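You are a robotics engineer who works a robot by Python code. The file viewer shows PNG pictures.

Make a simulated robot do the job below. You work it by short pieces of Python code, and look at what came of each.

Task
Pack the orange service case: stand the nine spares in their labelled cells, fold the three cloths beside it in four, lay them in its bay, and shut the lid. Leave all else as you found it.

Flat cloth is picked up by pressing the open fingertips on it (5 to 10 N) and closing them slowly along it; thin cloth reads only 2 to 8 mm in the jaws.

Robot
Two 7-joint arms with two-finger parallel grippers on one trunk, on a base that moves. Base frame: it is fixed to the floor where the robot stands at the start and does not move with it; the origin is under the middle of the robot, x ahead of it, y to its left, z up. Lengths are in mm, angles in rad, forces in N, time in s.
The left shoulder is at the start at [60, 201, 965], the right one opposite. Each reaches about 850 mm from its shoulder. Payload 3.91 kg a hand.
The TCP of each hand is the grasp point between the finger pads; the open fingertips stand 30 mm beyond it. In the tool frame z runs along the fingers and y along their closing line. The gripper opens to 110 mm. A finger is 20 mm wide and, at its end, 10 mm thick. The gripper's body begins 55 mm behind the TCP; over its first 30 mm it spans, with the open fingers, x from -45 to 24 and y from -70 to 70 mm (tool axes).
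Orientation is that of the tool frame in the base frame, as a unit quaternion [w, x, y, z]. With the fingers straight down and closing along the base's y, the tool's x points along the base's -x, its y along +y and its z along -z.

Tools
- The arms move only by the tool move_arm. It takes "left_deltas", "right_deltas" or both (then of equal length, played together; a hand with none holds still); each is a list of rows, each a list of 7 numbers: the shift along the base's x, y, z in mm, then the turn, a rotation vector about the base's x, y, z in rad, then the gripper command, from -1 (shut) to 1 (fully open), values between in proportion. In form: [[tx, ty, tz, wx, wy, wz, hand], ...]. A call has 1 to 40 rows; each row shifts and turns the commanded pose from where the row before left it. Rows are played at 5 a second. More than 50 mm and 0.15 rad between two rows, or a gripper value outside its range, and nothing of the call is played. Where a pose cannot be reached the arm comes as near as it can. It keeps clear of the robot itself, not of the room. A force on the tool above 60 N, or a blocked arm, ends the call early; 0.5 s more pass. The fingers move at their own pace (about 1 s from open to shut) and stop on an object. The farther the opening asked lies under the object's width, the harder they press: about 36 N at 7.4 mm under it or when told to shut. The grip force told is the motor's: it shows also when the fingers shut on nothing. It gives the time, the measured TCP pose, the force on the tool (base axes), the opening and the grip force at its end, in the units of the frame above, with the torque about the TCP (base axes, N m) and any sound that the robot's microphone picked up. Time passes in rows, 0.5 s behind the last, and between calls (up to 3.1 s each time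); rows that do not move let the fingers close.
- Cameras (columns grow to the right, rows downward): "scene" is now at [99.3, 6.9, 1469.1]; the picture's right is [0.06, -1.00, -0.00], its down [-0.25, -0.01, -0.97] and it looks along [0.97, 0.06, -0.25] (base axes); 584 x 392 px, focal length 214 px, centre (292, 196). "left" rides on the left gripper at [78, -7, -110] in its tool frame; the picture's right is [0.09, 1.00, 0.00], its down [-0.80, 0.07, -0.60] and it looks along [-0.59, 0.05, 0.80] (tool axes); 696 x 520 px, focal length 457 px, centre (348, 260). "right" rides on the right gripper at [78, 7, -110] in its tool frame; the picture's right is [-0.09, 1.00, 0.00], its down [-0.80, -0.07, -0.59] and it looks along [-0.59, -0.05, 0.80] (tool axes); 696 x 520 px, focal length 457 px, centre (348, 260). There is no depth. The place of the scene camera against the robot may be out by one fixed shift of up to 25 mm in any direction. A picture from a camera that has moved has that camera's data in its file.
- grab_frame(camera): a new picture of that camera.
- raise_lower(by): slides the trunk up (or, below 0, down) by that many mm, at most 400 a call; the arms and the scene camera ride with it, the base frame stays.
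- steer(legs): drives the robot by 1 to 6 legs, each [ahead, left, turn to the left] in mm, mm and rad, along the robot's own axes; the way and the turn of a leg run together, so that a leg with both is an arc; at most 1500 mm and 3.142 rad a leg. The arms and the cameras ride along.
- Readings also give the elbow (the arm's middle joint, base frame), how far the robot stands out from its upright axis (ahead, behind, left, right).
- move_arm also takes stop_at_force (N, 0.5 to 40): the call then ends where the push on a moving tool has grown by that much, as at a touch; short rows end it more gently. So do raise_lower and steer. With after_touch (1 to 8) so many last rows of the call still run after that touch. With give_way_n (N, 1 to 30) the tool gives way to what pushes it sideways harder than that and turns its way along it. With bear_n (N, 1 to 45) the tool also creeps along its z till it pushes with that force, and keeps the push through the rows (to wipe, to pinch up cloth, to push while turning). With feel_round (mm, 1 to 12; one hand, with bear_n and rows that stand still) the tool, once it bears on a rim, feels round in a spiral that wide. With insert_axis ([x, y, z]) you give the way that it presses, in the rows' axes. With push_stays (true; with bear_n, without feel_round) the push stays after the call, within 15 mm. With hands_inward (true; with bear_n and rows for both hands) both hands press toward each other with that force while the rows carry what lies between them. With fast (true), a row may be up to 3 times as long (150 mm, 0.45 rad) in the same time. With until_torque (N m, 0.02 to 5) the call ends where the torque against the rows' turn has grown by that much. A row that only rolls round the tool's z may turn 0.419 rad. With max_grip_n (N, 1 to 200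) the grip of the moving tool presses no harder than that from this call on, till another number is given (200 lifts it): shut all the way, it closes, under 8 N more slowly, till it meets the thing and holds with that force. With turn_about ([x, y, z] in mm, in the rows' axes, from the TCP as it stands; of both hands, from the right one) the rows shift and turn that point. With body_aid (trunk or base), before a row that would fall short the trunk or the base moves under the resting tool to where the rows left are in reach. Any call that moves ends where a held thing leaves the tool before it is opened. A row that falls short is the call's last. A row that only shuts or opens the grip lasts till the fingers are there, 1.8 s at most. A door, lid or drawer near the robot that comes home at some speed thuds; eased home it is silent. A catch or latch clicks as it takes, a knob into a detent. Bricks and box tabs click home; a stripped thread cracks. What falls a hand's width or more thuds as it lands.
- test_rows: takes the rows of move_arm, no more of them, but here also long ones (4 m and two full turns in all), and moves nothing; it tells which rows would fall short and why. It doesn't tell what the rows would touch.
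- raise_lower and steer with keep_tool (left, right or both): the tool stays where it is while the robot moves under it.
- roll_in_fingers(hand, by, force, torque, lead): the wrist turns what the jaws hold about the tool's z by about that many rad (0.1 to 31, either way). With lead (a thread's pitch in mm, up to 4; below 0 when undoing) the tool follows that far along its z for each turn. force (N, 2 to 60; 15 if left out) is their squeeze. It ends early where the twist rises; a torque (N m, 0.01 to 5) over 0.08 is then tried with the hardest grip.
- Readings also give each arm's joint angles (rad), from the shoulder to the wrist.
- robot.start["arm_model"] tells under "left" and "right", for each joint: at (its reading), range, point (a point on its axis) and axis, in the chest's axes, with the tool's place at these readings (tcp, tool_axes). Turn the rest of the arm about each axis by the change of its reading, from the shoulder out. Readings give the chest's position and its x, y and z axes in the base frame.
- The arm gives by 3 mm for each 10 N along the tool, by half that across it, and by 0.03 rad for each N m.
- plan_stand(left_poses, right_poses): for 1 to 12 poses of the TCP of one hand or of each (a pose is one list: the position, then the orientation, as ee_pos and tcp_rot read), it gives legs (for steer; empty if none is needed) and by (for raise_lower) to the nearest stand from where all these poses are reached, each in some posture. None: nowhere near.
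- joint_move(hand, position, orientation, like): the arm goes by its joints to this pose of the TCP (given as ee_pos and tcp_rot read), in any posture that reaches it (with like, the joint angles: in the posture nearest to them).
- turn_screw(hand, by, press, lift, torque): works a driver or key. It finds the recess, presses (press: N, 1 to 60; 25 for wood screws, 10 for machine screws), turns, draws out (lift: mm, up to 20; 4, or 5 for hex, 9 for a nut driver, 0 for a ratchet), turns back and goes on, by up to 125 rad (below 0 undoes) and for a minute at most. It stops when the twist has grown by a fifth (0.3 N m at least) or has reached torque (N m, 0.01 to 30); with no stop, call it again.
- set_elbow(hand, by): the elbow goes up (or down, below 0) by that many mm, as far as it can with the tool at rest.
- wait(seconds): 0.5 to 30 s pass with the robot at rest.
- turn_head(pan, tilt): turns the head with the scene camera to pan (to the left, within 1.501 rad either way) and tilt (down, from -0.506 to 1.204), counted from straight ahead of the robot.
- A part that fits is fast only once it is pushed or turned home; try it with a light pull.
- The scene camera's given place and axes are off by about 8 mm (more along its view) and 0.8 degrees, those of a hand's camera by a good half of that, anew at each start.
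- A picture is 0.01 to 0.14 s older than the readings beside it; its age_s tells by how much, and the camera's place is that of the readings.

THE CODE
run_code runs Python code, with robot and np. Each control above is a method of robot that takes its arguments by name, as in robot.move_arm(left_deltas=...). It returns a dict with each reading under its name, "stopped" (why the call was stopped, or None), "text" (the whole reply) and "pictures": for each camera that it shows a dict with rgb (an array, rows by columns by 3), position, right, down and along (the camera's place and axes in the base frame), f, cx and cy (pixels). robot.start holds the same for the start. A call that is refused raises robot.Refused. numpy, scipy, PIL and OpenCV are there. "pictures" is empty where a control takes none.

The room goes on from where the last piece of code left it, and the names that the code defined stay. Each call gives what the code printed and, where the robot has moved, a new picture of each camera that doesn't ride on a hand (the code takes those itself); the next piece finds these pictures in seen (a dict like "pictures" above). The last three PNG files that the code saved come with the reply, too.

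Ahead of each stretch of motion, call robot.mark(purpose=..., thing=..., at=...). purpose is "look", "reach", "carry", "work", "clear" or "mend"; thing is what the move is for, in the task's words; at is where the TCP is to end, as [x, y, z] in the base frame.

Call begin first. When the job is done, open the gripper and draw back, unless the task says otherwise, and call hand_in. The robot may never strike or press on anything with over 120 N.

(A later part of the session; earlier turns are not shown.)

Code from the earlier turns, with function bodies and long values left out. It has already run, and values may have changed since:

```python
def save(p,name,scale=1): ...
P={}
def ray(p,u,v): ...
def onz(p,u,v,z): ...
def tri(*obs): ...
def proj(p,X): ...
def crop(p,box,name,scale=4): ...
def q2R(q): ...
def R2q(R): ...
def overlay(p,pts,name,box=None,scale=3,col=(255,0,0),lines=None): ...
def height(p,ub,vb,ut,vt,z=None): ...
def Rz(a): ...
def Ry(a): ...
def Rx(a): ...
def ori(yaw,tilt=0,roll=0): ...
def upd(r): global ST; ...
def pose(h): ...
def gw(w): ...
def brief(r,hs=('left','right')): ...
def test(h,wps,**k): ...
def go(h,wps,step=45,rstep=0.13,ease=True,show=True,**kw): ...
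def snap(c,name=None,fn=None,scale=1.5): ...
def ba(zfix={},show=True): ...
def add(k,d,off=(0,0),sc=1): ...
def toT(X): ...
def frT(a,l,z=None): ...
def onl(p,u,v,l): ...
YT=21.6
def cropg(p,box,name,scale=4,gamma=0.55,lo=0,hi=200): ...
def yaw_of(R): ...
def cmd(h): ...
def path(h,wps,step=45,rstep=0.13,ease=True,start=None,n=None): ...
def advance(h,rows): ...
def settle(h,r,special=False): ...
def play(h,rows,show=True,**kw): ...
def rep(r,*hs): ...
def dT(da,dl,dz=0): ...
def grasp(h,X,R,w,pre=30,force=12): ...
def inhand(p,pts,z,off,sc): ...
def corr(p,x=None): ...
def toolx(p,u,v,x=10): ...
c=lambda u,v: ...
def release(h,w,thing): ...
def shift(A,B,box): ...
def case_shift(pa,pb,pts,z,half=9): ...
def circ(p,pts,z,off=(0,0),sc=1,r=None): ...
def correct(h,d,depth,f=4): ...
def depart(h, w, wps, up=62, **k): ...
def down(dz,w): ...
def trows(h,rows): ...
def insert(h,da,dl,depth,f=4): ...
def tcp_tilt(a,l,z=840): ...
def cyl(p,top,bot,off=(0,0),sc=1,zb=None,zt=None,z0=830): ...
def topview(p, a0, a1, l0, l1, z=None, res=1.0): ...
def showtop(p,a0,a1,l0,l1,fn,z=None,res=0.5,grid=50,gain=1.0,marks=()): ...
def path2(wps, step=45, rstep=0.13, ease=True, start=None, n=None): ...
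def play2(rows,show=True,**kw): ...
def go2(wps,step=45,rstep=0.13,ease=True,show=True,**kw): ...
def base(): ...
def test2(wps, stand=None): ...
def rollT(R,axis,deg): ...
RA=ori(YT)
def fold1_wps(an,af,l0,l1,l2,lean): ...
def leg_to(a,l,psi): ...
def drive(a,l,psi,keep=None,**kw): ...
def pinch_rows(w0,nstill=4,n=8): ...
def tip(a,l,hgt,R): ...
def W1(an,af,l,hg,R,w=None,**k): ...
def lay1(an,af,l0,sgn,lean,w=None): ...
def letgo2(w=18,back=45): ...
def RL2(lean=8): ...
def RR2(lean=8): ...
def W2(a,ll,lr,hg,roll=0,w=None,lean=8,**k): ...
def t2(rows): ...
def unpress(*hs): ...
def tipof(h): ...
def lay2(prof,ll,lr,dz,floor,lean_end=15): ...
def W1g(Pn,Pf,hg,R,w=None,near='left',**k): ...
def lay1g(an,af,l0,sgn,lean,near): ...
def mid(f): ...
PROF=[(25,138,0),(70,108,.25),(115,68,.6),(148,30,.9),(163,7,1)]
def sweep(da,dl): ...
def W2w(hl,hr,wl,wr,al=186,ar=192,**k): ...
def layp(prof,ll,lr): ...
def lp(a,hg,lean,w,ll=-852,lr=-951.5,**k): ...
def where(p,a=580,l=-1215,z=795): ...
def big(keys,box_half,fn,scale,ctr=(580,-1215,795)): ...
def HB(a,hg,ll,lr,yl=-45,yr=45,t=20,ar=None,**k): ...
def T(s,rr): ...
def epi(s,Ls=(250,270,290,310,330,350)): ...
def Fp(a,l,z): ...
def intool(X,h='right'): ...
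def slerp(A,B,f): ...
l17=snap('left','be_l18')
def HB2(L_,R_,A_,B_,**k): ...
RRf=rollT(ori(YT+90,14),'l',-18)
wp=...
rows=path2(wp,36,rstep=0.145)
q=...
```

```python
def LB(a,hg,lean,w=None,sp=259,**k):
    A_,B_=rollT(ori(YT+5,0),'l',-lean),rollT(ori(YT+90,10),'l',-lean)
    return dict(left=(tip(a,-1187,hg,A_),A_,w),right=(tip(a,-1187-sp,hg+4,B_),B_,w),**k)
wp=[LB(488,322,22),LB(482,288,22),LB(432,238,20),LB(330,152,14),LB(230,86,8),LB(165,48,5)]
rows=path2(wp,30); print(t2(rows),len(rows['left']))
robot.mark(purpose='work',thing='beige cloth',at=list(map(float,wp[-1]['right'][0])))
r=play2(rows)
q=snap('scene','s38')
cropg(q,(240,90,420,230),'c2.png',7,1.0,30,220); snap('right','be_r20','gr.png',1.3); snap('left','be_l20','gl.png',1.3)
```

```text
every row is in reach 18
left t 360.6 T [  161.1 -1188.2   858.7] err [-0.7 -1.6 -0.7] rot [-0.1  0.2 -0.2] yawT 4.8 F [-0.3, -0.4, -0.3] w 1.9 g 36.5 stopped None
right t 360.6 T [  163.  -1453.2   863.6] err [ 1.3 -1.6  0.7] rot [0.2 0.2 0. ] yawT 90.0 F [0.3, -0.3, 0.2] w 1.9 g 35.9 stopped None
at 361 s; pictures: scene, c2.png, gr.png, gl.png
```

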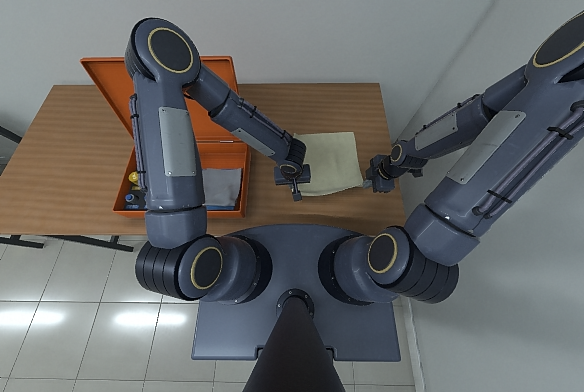

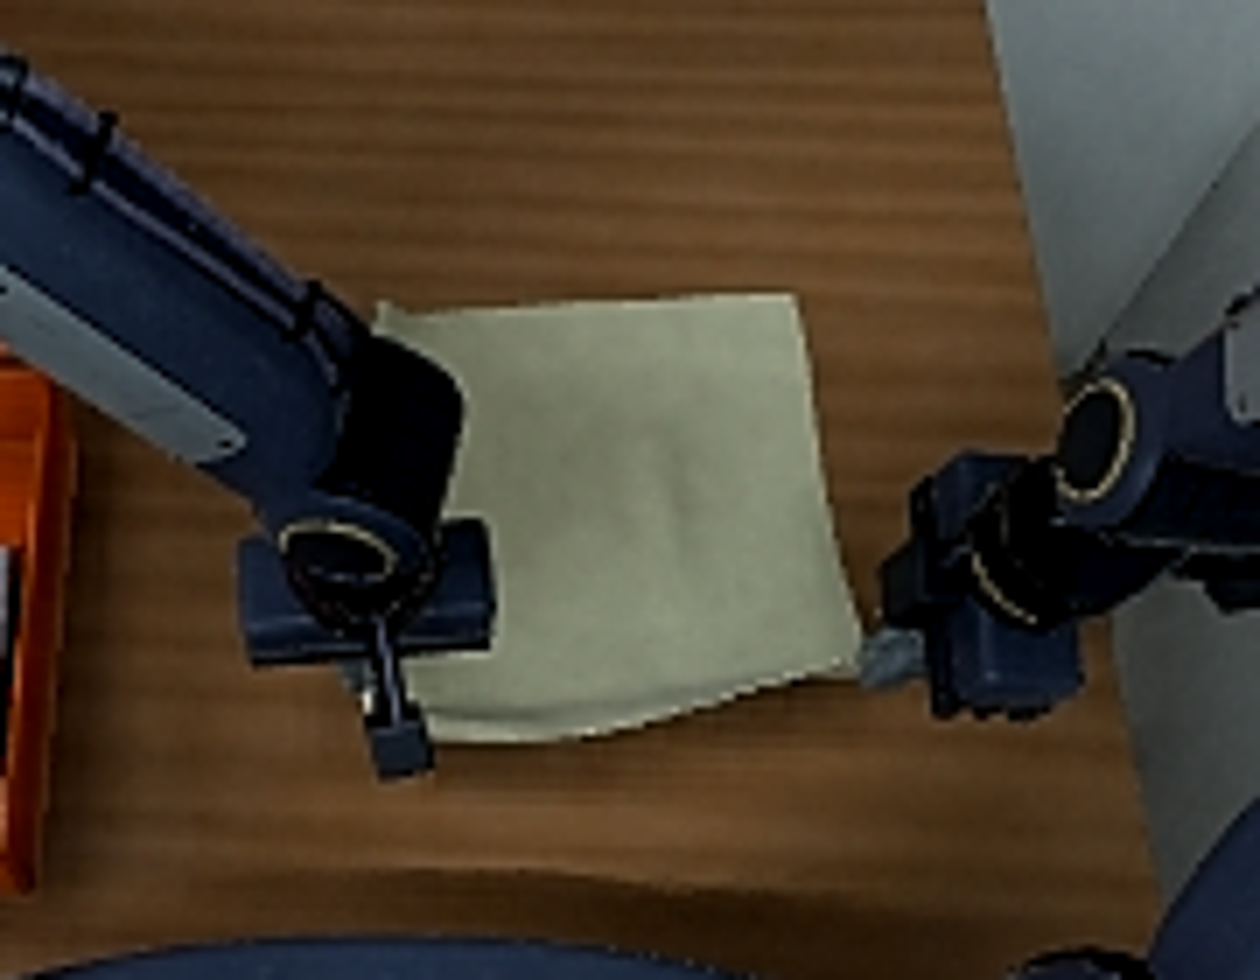

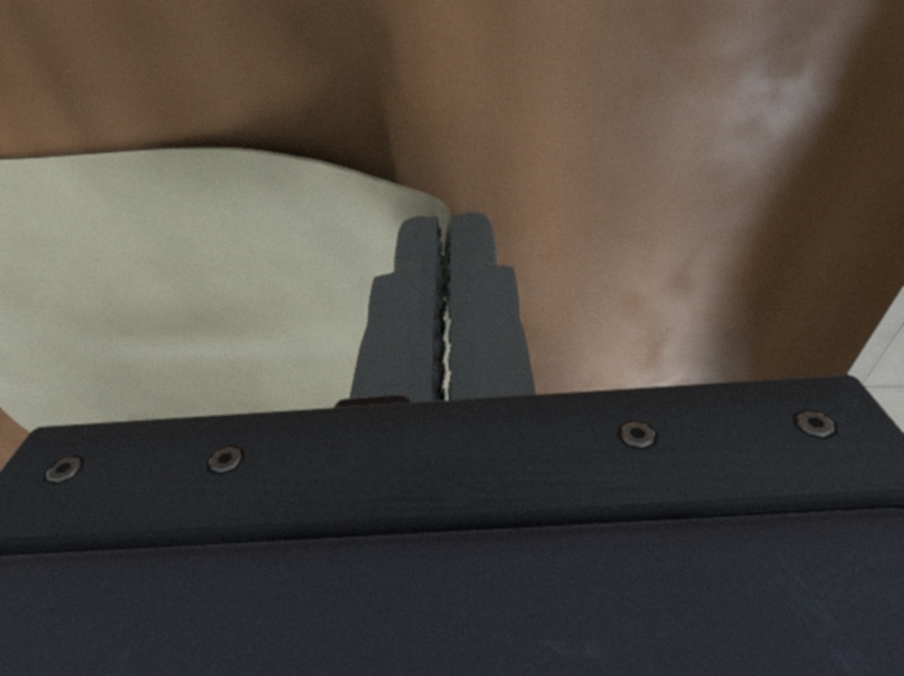

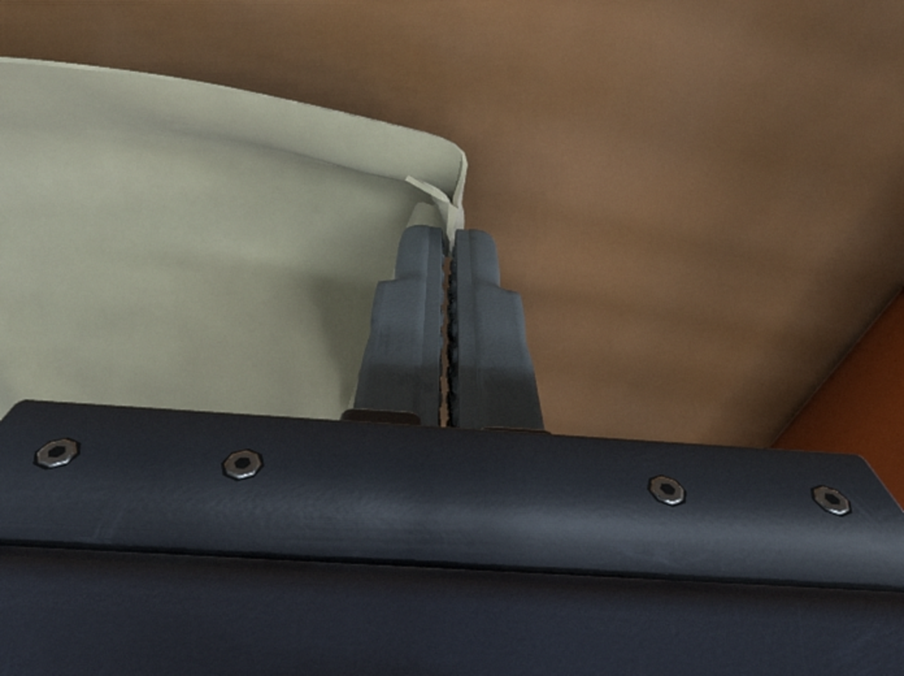

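```python
def LB2(al,ll_,hl,ar,lr_,hr,w,yl=5,yr=90,tr=10,**k):
    A_,B_=rollT(ori(YT+yl,0),'l',-5),rollT(ori(YT+yr,tr),'l',-5)
    return dict(left=(tip(al,ll_,hl,A_),A_,w),right=(tip(ar,lr_,hr,B_),B_,w),**k)
wp=[LB2(152,-1183,48,152,-1449,50,24,step=8),LB2(140,-1170,72,145,-1460,76,40,step=18),LB2(150,-1140,150,200,-1490,150,40,yr=70,step=40)]
rows=path2(wp,30,ease=False); print(t2(rows),len(rows['left']))
robot.mark(purpose='clear',thing='beige cloth',at=list(map(float,wp[-1]['right'][0])))
r=play2(rows)
for i in range(2): q=snap('scene','s39')
showtop(q,50,520,-1560,-1080,'c2.png',z=780,res=0.45); snap('right','be_r21','gr.png',1.3); snap('left','be_l21','gl.png',1.3)
```

```text
every row is in reach 7
left t 362.5 T [  146.4 -1141.2   960.9] err [-0.5 -1.5 -0.5] rot [ 0.1 -0.1 -0.3] yawT 4.6 F [0.1, -0.1, -0.2] w 40.3 g 0.1 stopped None
right t 362.5 T [  196.5 -1497.1   961.4] err [ 1.6 -1.7  0.6] rot [ 0.1 -0.2  0. ] yawT 69.9 F [0.3, -0.3, 0.1] w 39.8 g 0.1 stopped None
at 363 s; pictures: scene, c2.png, gr.png, gl.png
```

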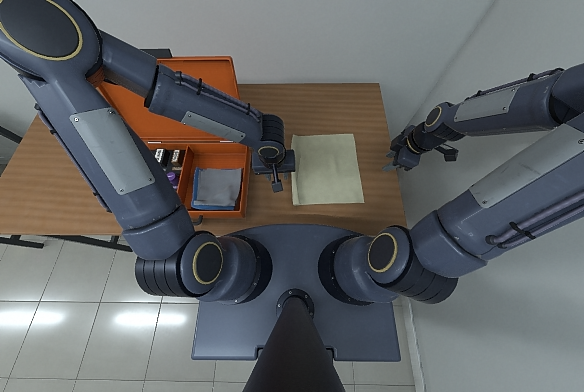

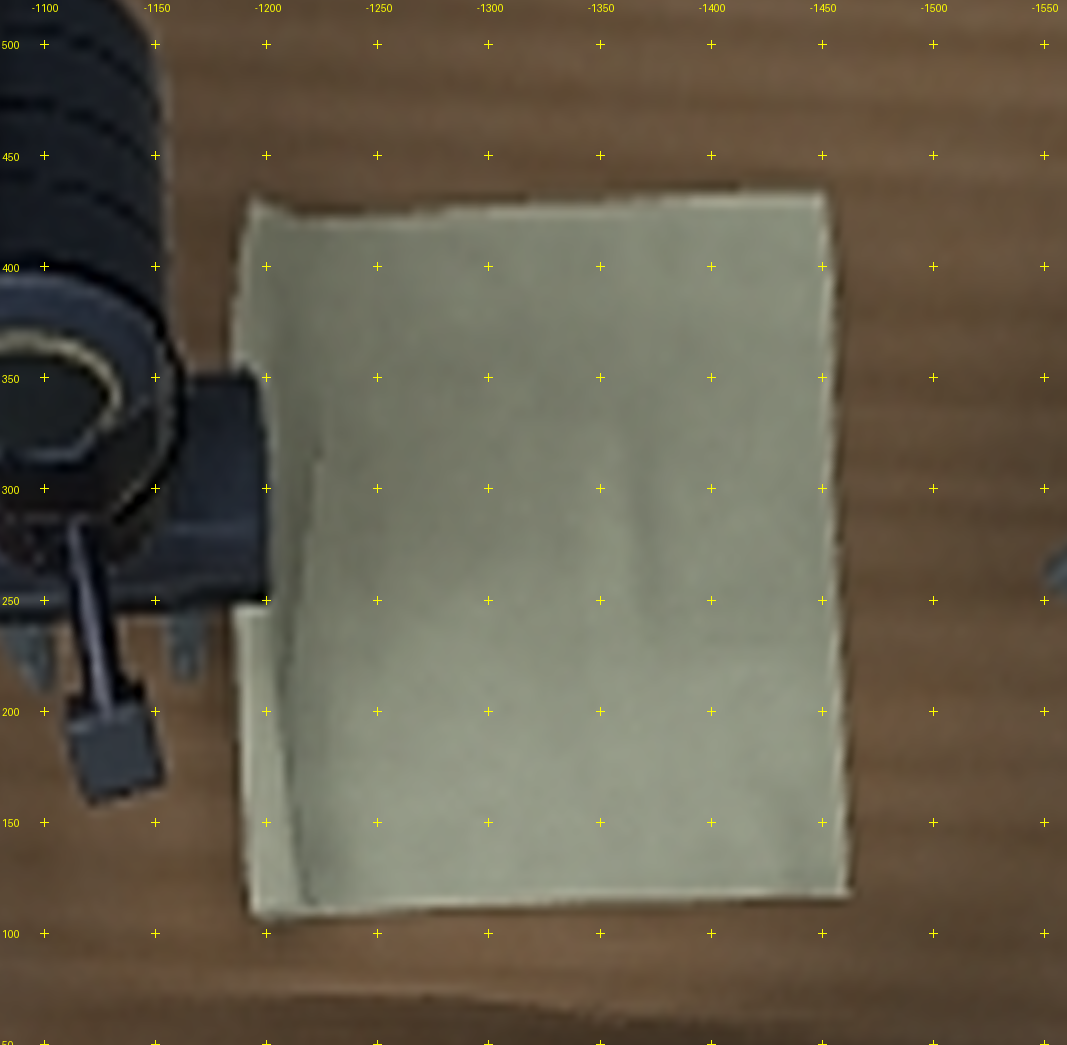

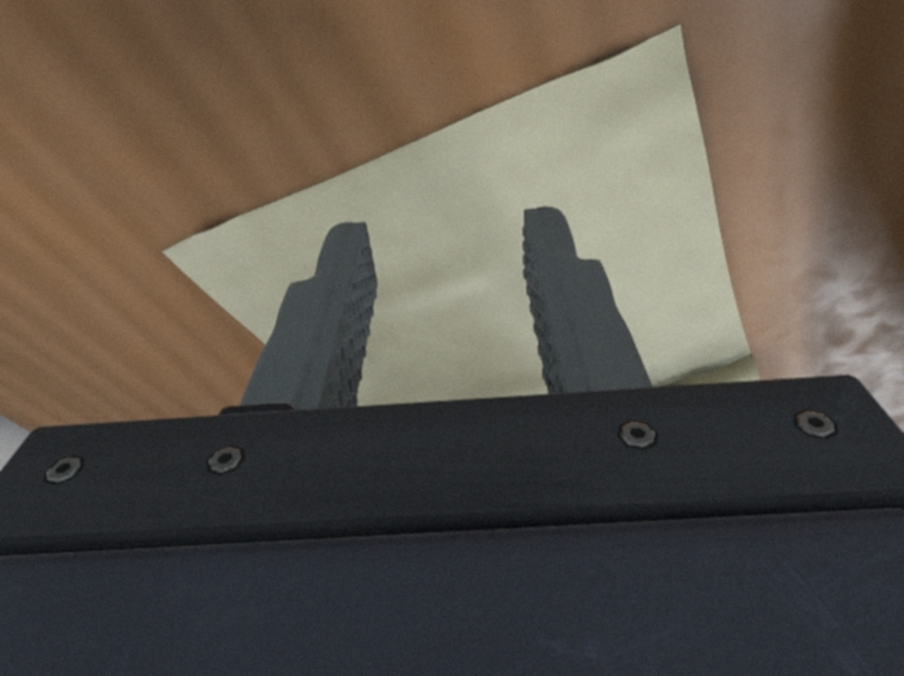

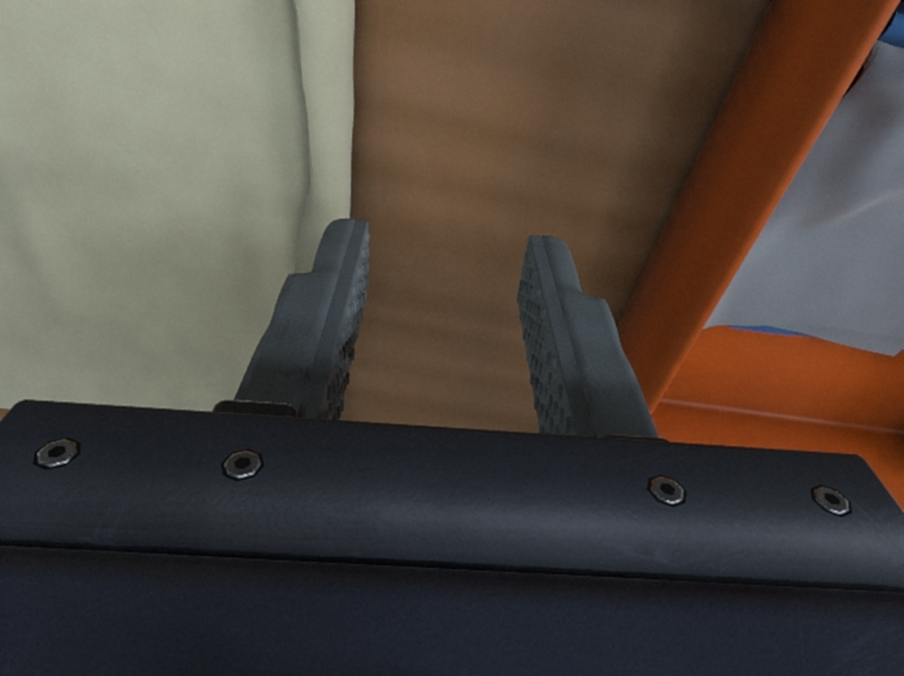

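```python
cropg(P['be_l21'],(170,0,330,330),'c1.png',4,1.6,60,200)
cropg(P['be_r21'],(470,230,610,310),'c3.png',9,1.6,60,220)
showtop(P['be_l21'],130,460,-1290,-1150,'c2.png',z=784,res=0.3,grid=25)
```

```text
at 363 s; pictures: c1.png, c3.png, c2.png
```

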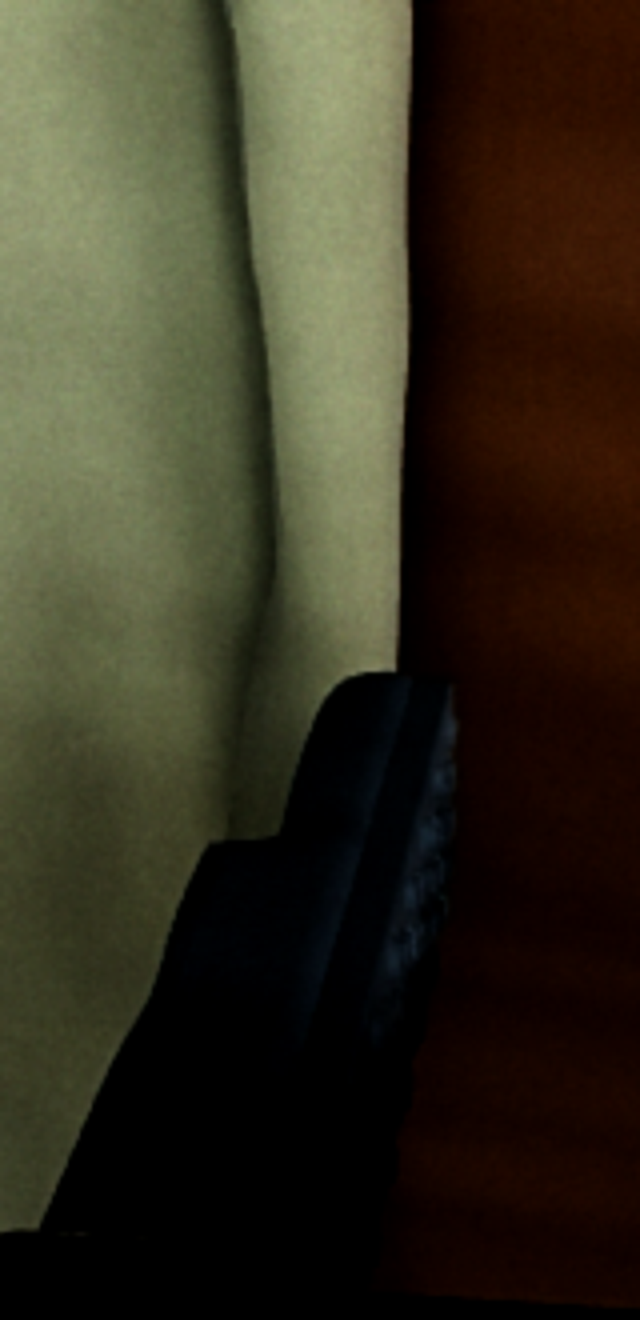

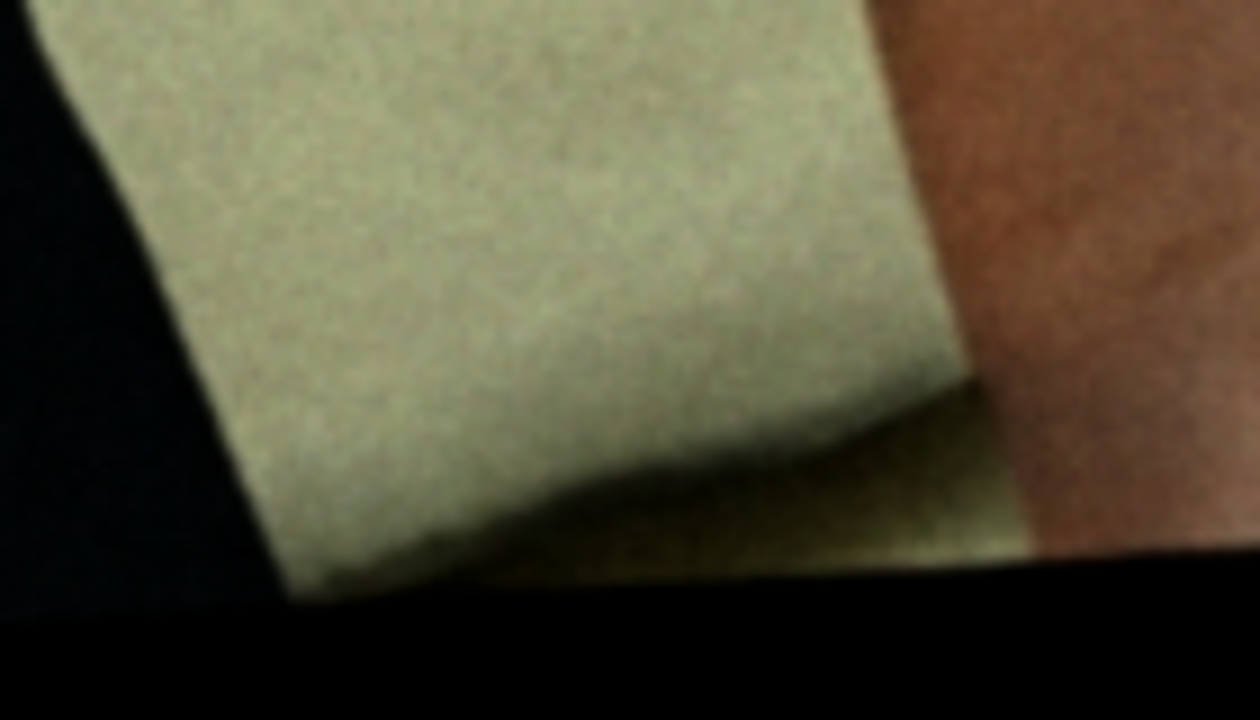

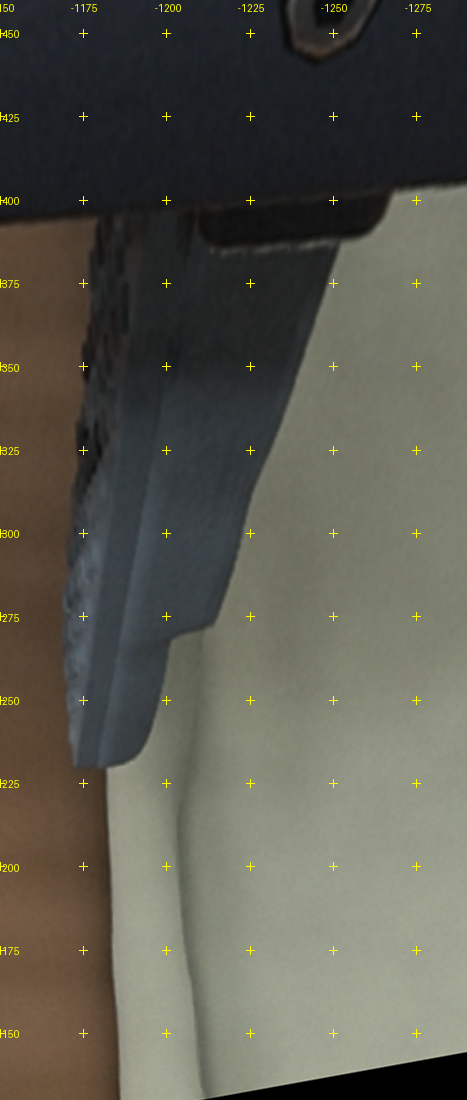

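```python
print(PROF)
r21=P['be_r21']
D=toT(onz(r21,681/1.3,25/1.3,780)); C=toT(onz(r21,163/1.3,251/1.3,780)); E=toT(onz(r21,750/1.3,352/1.3,780)); F_=toT(onz(r21,265/1.3,343/1.3,780))
print(D,C,E,F_,np.linalg.norm(D-C))
cropg(P['s39'],(283,128,323,212),'c1.png',12,1.3,50,220)
```

```text
[(25, 138, 0), (70, 108, 0.25), (115, 68, 0.6), (148, 30, 0.9), (163, 7, 1)]
[  119.8 -1458.4   780. ] [  431.7 -1449.2   780. ] [  112.3 -1224.5   780. ] [  427.4 -1353.8   780. ] 312.0356550139743
at 363 s; pictures: c1.png
```

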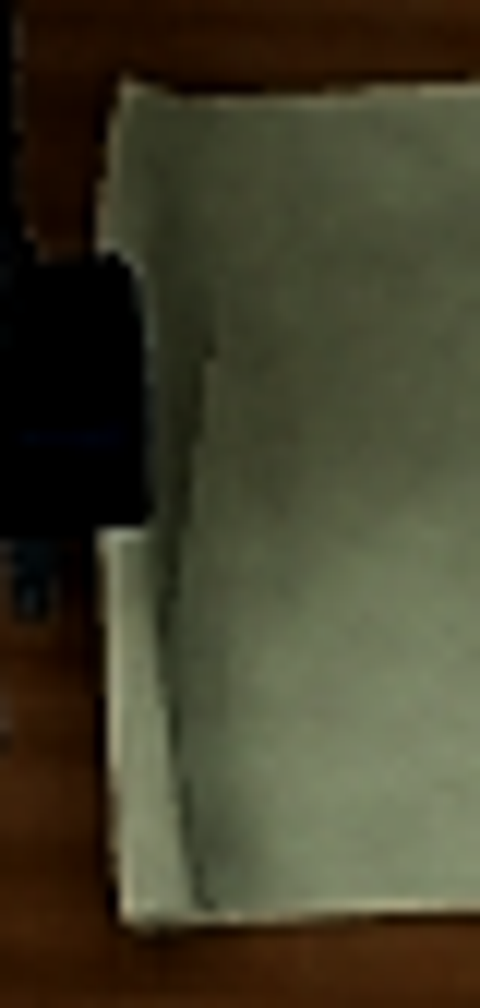

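```python
Pn=(135,-1300.5); Pf=(406,-1292); R1=ori(YT+1.8)
def W1x(hg,w,**k): return W1g(Pn,Pf,hg,R1,w,near='left',**k)
wp=[dict(left=(tip(135,-1190,120,R1),R1,40),right=(tip(370,-1390,125,ori(YT+35,3)),ori(YT+35,3),40)),W1x(60,40)]
rows=path2(wp,42); print(t2(rows),len(rows['left']))
robot.mark(purpose='reach',thing='beige cloth',at=list(map(float,wp[-1]['right'][0])))
r=play2(rows)
snap('right','be_r22','gr.png',1.3); snap('left','be_l22','gl.png',2)
```

```text
every row is in reach 11
left t 365.9 T [  133.6 -1302.    870.9] err [-0.8 -1.9 -0.6] rot [ 0.3  0.1 -0.3] yawT 1.5 F [-0.3, 0.4, -0.1] w 40.3 g 0.1 stopped None
right t 365.9 T [  407.3 -1294.6   871.9] err [ 2.2 -1.9  0.4] rot [0.  0.  0.1] yawT 1.9 F [0.3, -0.2, 0.1] w 39.8 g 0.0 stopped None
at 366 s; pictures: scene, gr.png, gl.png
```

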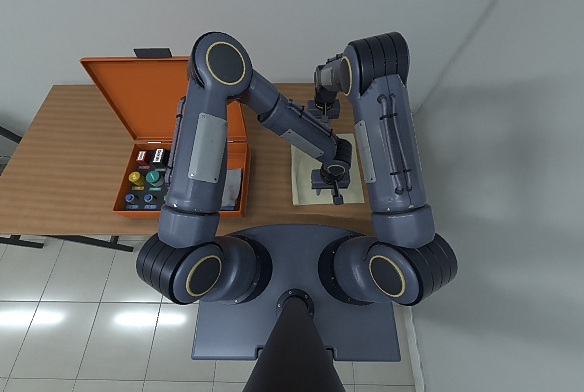

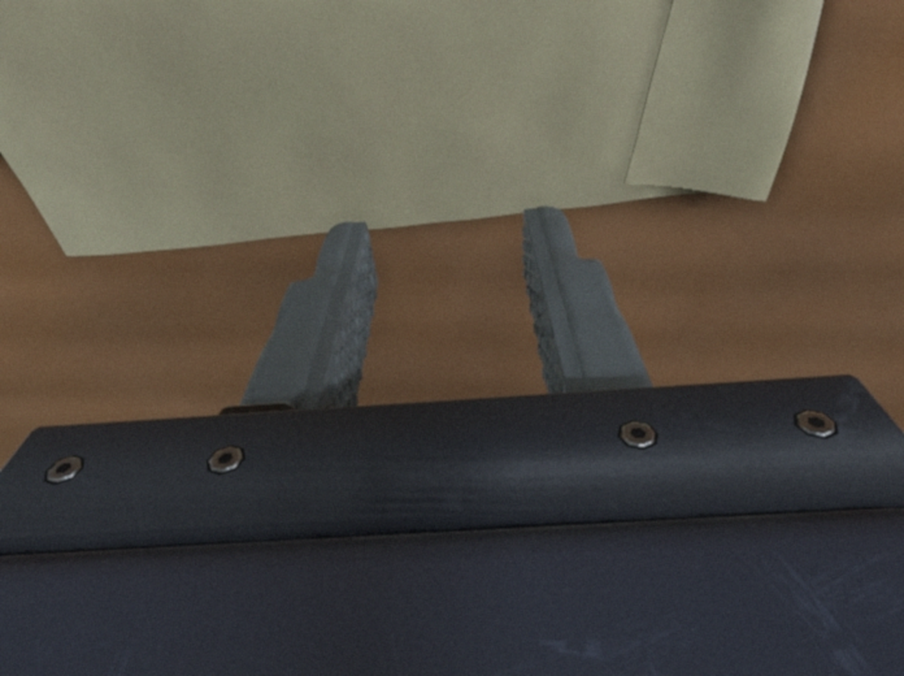

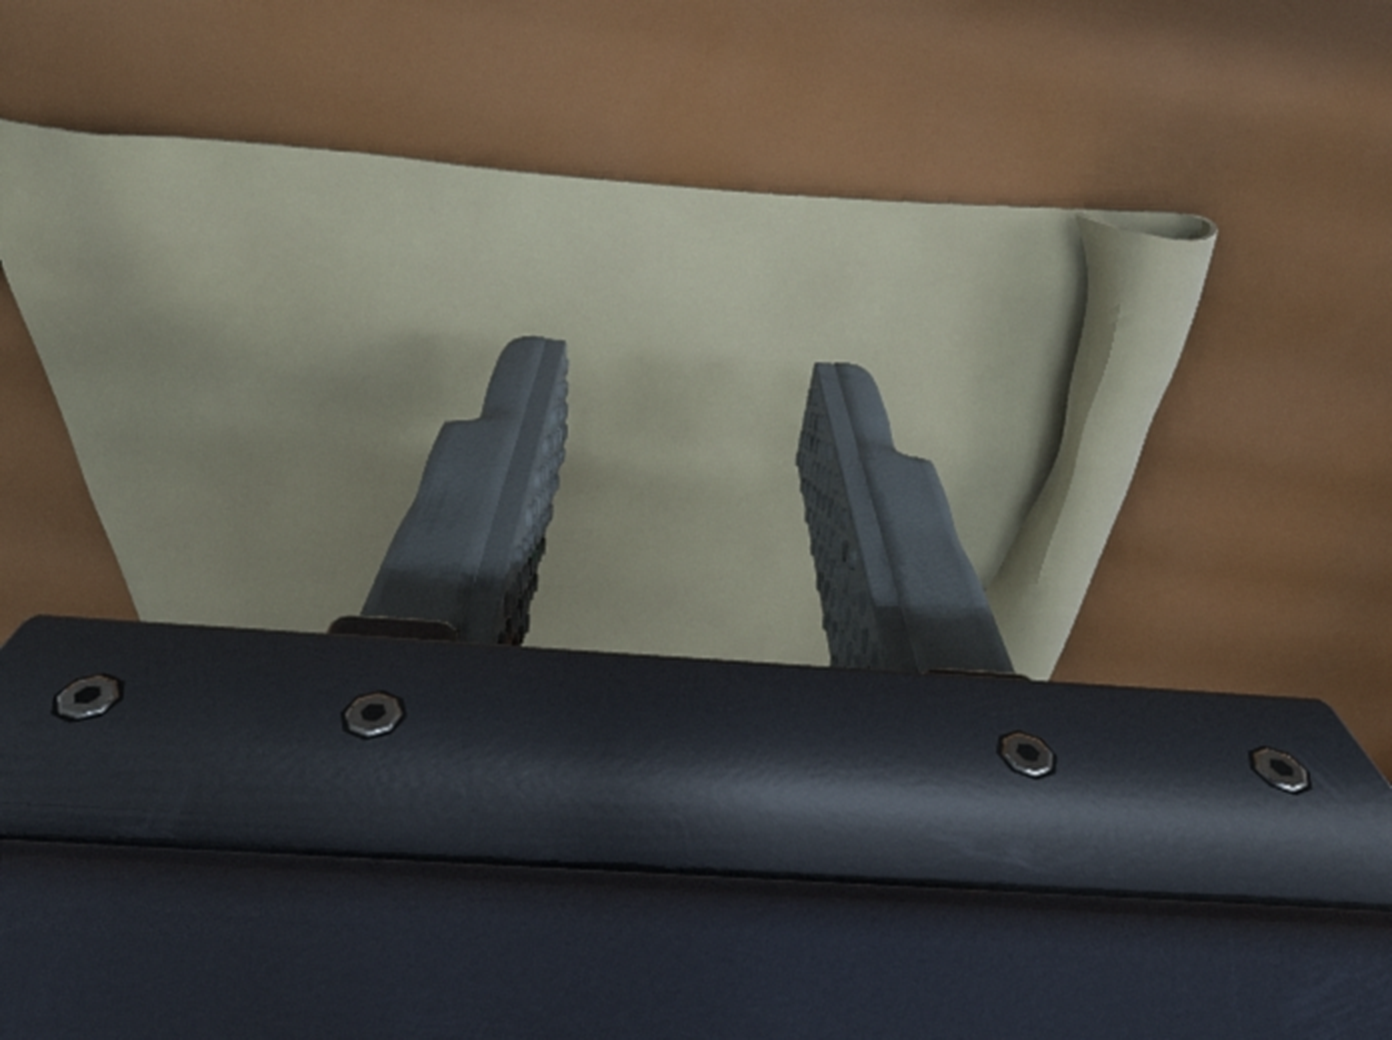

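```python
l22,r22=P['be_l22'],P['be_r22']
print('near edge',toT(onz(l22,690/2,188/2,780)),'A',toT(onz(l22,1078/2,214/2,783)),'loop',toT(onz(l22,1217/2,232/2,786)))
print('far edge',toT(onz(r22,450/1.3,220/1.3,780)),'C',toT(onz(r22,68/1.3,256/1.3,780)),'B',toT(onz(r22,627/1.3,183/1.3,783)),'loop',toT(onz(r22,767/1.3,201/1.3,790)))
Pn=(136,-1300); Pf=(403,-1290.5)
wp=[W1x(20,40),W1x(3,40,step=14)]
robot.mark(purpose='reach',thing='beige cloth',at=list(map(float,wp[-1]['right'][0])))
r=go2(wp,30,show=False)
pr=pinch_rows(40,3,6)
r=play2(dict(left=pr,right=pr),bear_n=7); unpress('left','right')
snap('right','be_r23','gr.png',1.2); snap('left','be_l23','gl.png',1.2)
```

```text
near edge [  116.1 -1304.1   780. ] A [  111.2 -1219.9   783. ] loop [  110.7 -1189.9   786. ]
far edge [  424.  -1296.1   780. ] C [  431.1 -1443.6   780. ] B [  411.9 -1233.3   783. ] loop [  418.1 -1186.4   790. ]
left t 370.2 T [  134.  -1301.1   811.2] err [0. 0. 0.] rot [0. 0. 0.] yawT 1.4 F [-0.8, 2.0, 8.6] w 2.4 g 36.3 stopped None
right t 370.2 T [  404.6 -1292.2   812.1] err [0. 0. 0.] rot [0. 0. 0.] yawT 1.9 F [0.1, -0.4, 5.7] w 1.8 g 35.7 stopped None
at 370 s; pictures: scene, gr.png, gl.png
```

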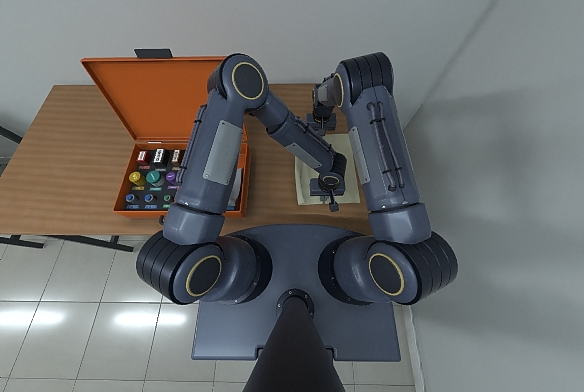

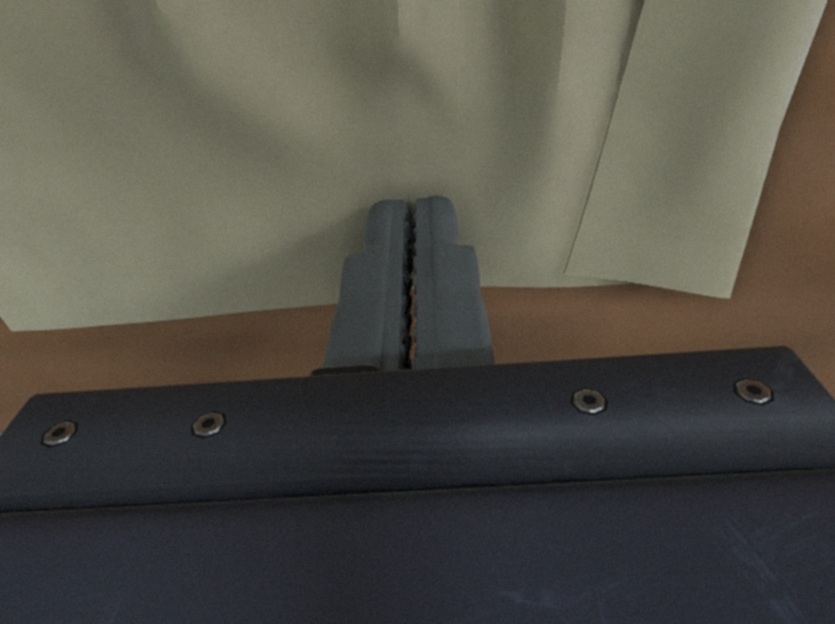

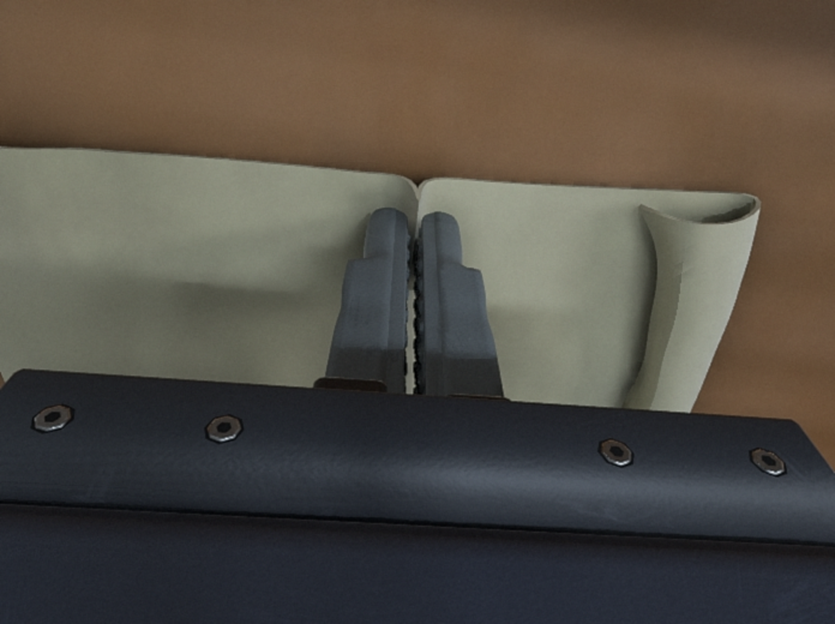

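```python
r23=P['be_r23']
print('C',toT(onz(r23,12/1.2,331/1.2,780)),'B',toT(onz(r23,565/1.2,274/1.2,783)),'loop',toT(onz(r23,730/1.2,298/1.2,790)))
l23=P['be_l23']; print('A',toT(onz(l23,640/1.2,206/1.2,783)))
cropg(r23,(260,110,430,320),'c1.png',5,1.0,20,170)
print(toT(tipof('left')),toT(tipof('right')))
```

```text
C [  431.8 -1428.    780. ] B [  417.7 -1248.1   783. ] loop [  424.3 -1200.5   790. ]
A [  116.3 -1240.8   783. ]
[  134.1 -1301.1   778.2] [  404.6 -1292.1   779.1]
at 370 s; pictures: c1.png
```

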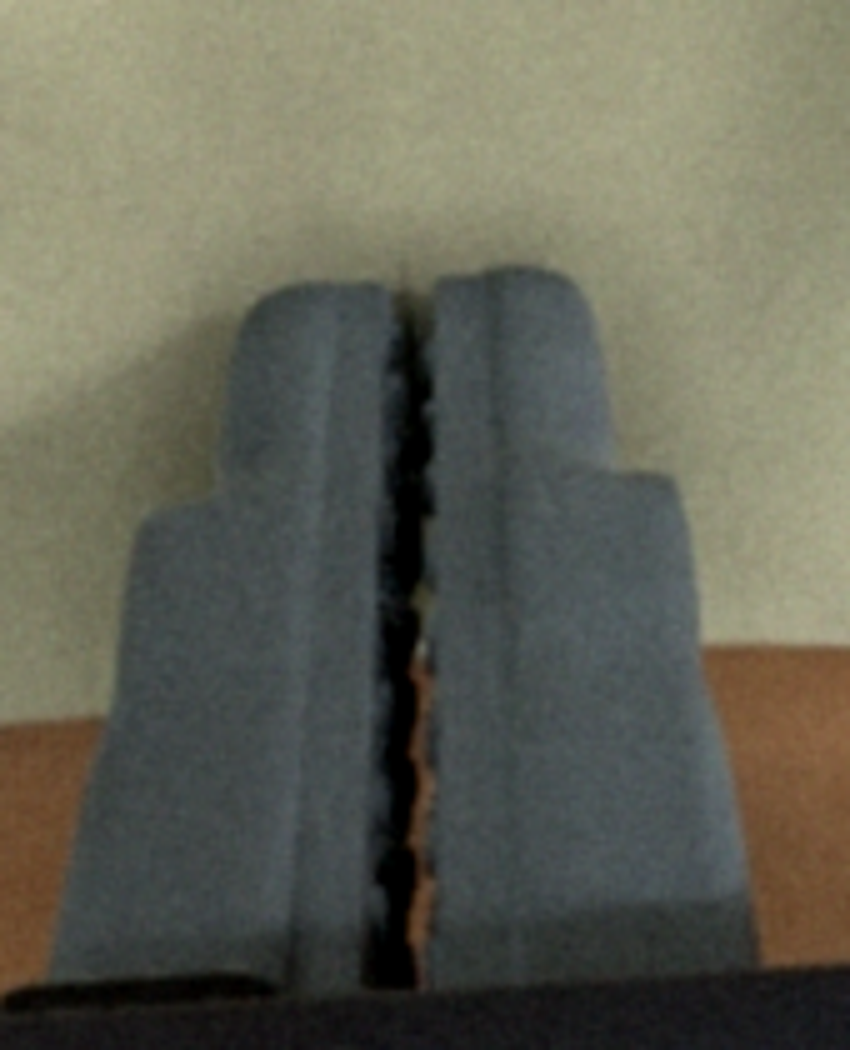

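```python
an,af=134.5,403.5
def W1h(l0,hg,R=RA,**k): return W1g((an+0.8,l0+2),(af-2,l0+2),hg,R,near='left',**k)
wp=[W1g((135,-1301),(402,-1292),35,R1,near='left',step=20),W1h(-1320,110),W1h(-1350,172)]
rows=path2(wp,30); print(t2(rows),len(rows['left']))
robot.mark(purpose='work',thing='beige cloth',at=list(map(float,wp[-1]['right'][0])))
r=play2(rows)
q=snap('scene','s40'); cropg(q,(260,90,420,230),'c2.png',7,1.0,30,220)
snap('right','be_r24','gr.png',1.3); snap('left','be_l24','gl.png',1.3)
```

```text
every row is in reach 8
left t 372.9 T [  135.7 -1348.1   984.3] err [0.5 0.  0.8] rot [ 0.  -0.1  0.3] yawT 0.3 F [0.1, -0.1, -0.3] w 2.4 g 36.2 stopped None
right t 372.9 T [  400.  -1348.7   982.8] err [-1.1 -1.2 -0.7] rot [-0.5 -0.1 -0. ] yawT -0.0 F [0.2, -0.2, -0.1] w 1.8 g 36.0 stopped None
at 374 s; pictures: scene, c2.png, gr.png, gl.png
```

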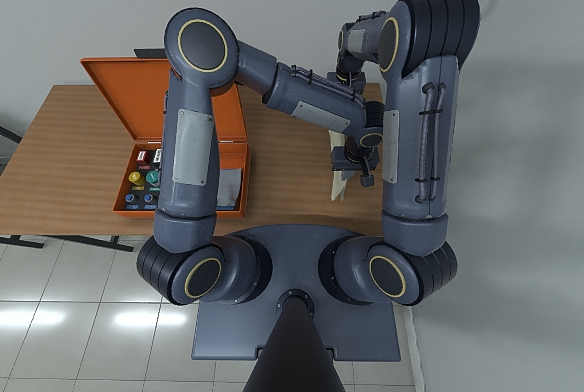

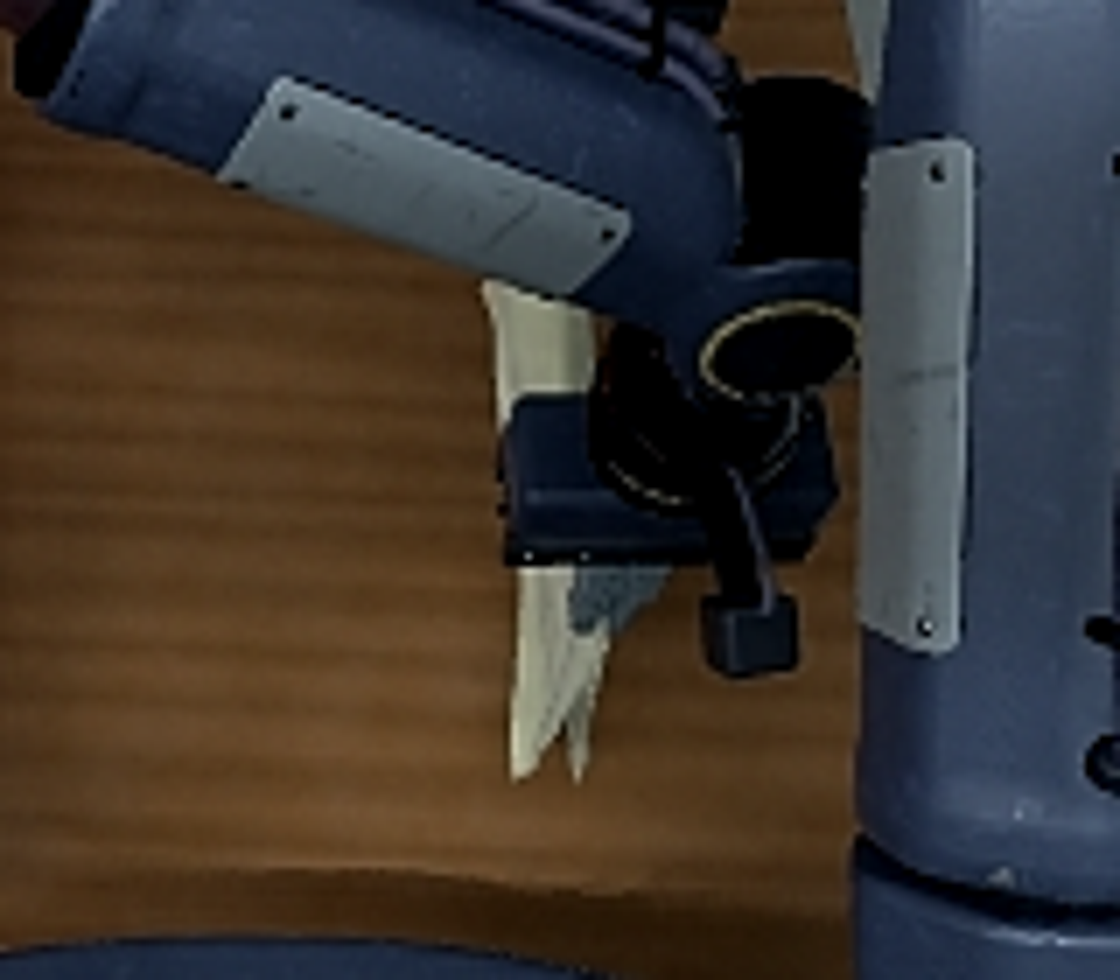

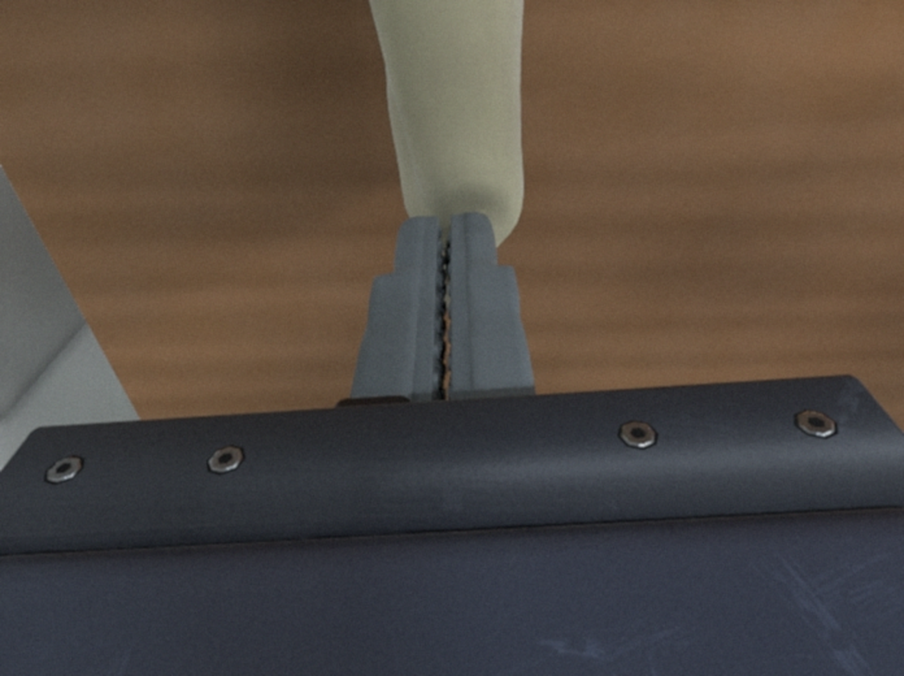

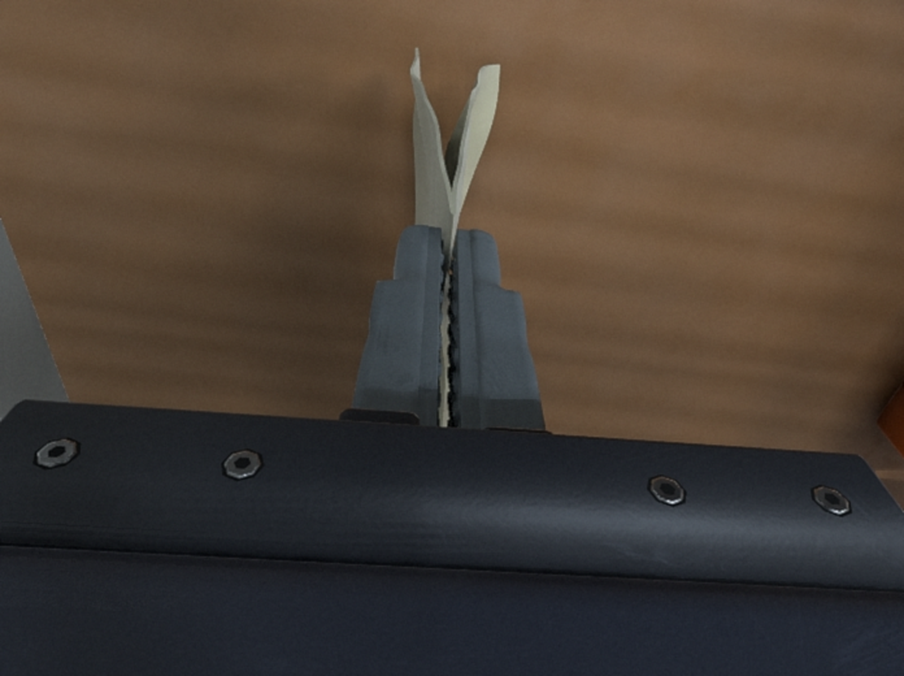

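```python
l24=snap('left','be_l25'); q=snap('scene','s41'); r24=snap('right','be_r25')
cropg(l24,(290,20,410,220),'c1.png',5,1.0,20,200); cropg(q,(322,170,360,208),'c2.png',22,1.0,30,220); cropg(r24,(260,0,440,220),'c3.png',4,1.0,20,200)
X,e=tri((P['be_l24'],417/1.3,48/1.3),(P['s40'],260+578/7,90+783/7)); print('D',toT(X),e)
X,e=tri((P['be_l24'],499/1.3,65/1.3),(P['s40'],260+514/7,90+783/7)); print('A',toT(X),e)
```

```text
D [  100.3 -1365.6   860.5] [3.3, 3.3]
A [  102.3 -1335.2   858.8] [4.3, 4.3]
at 374 s; pictures: c1.png, c2.png, c3.png
```

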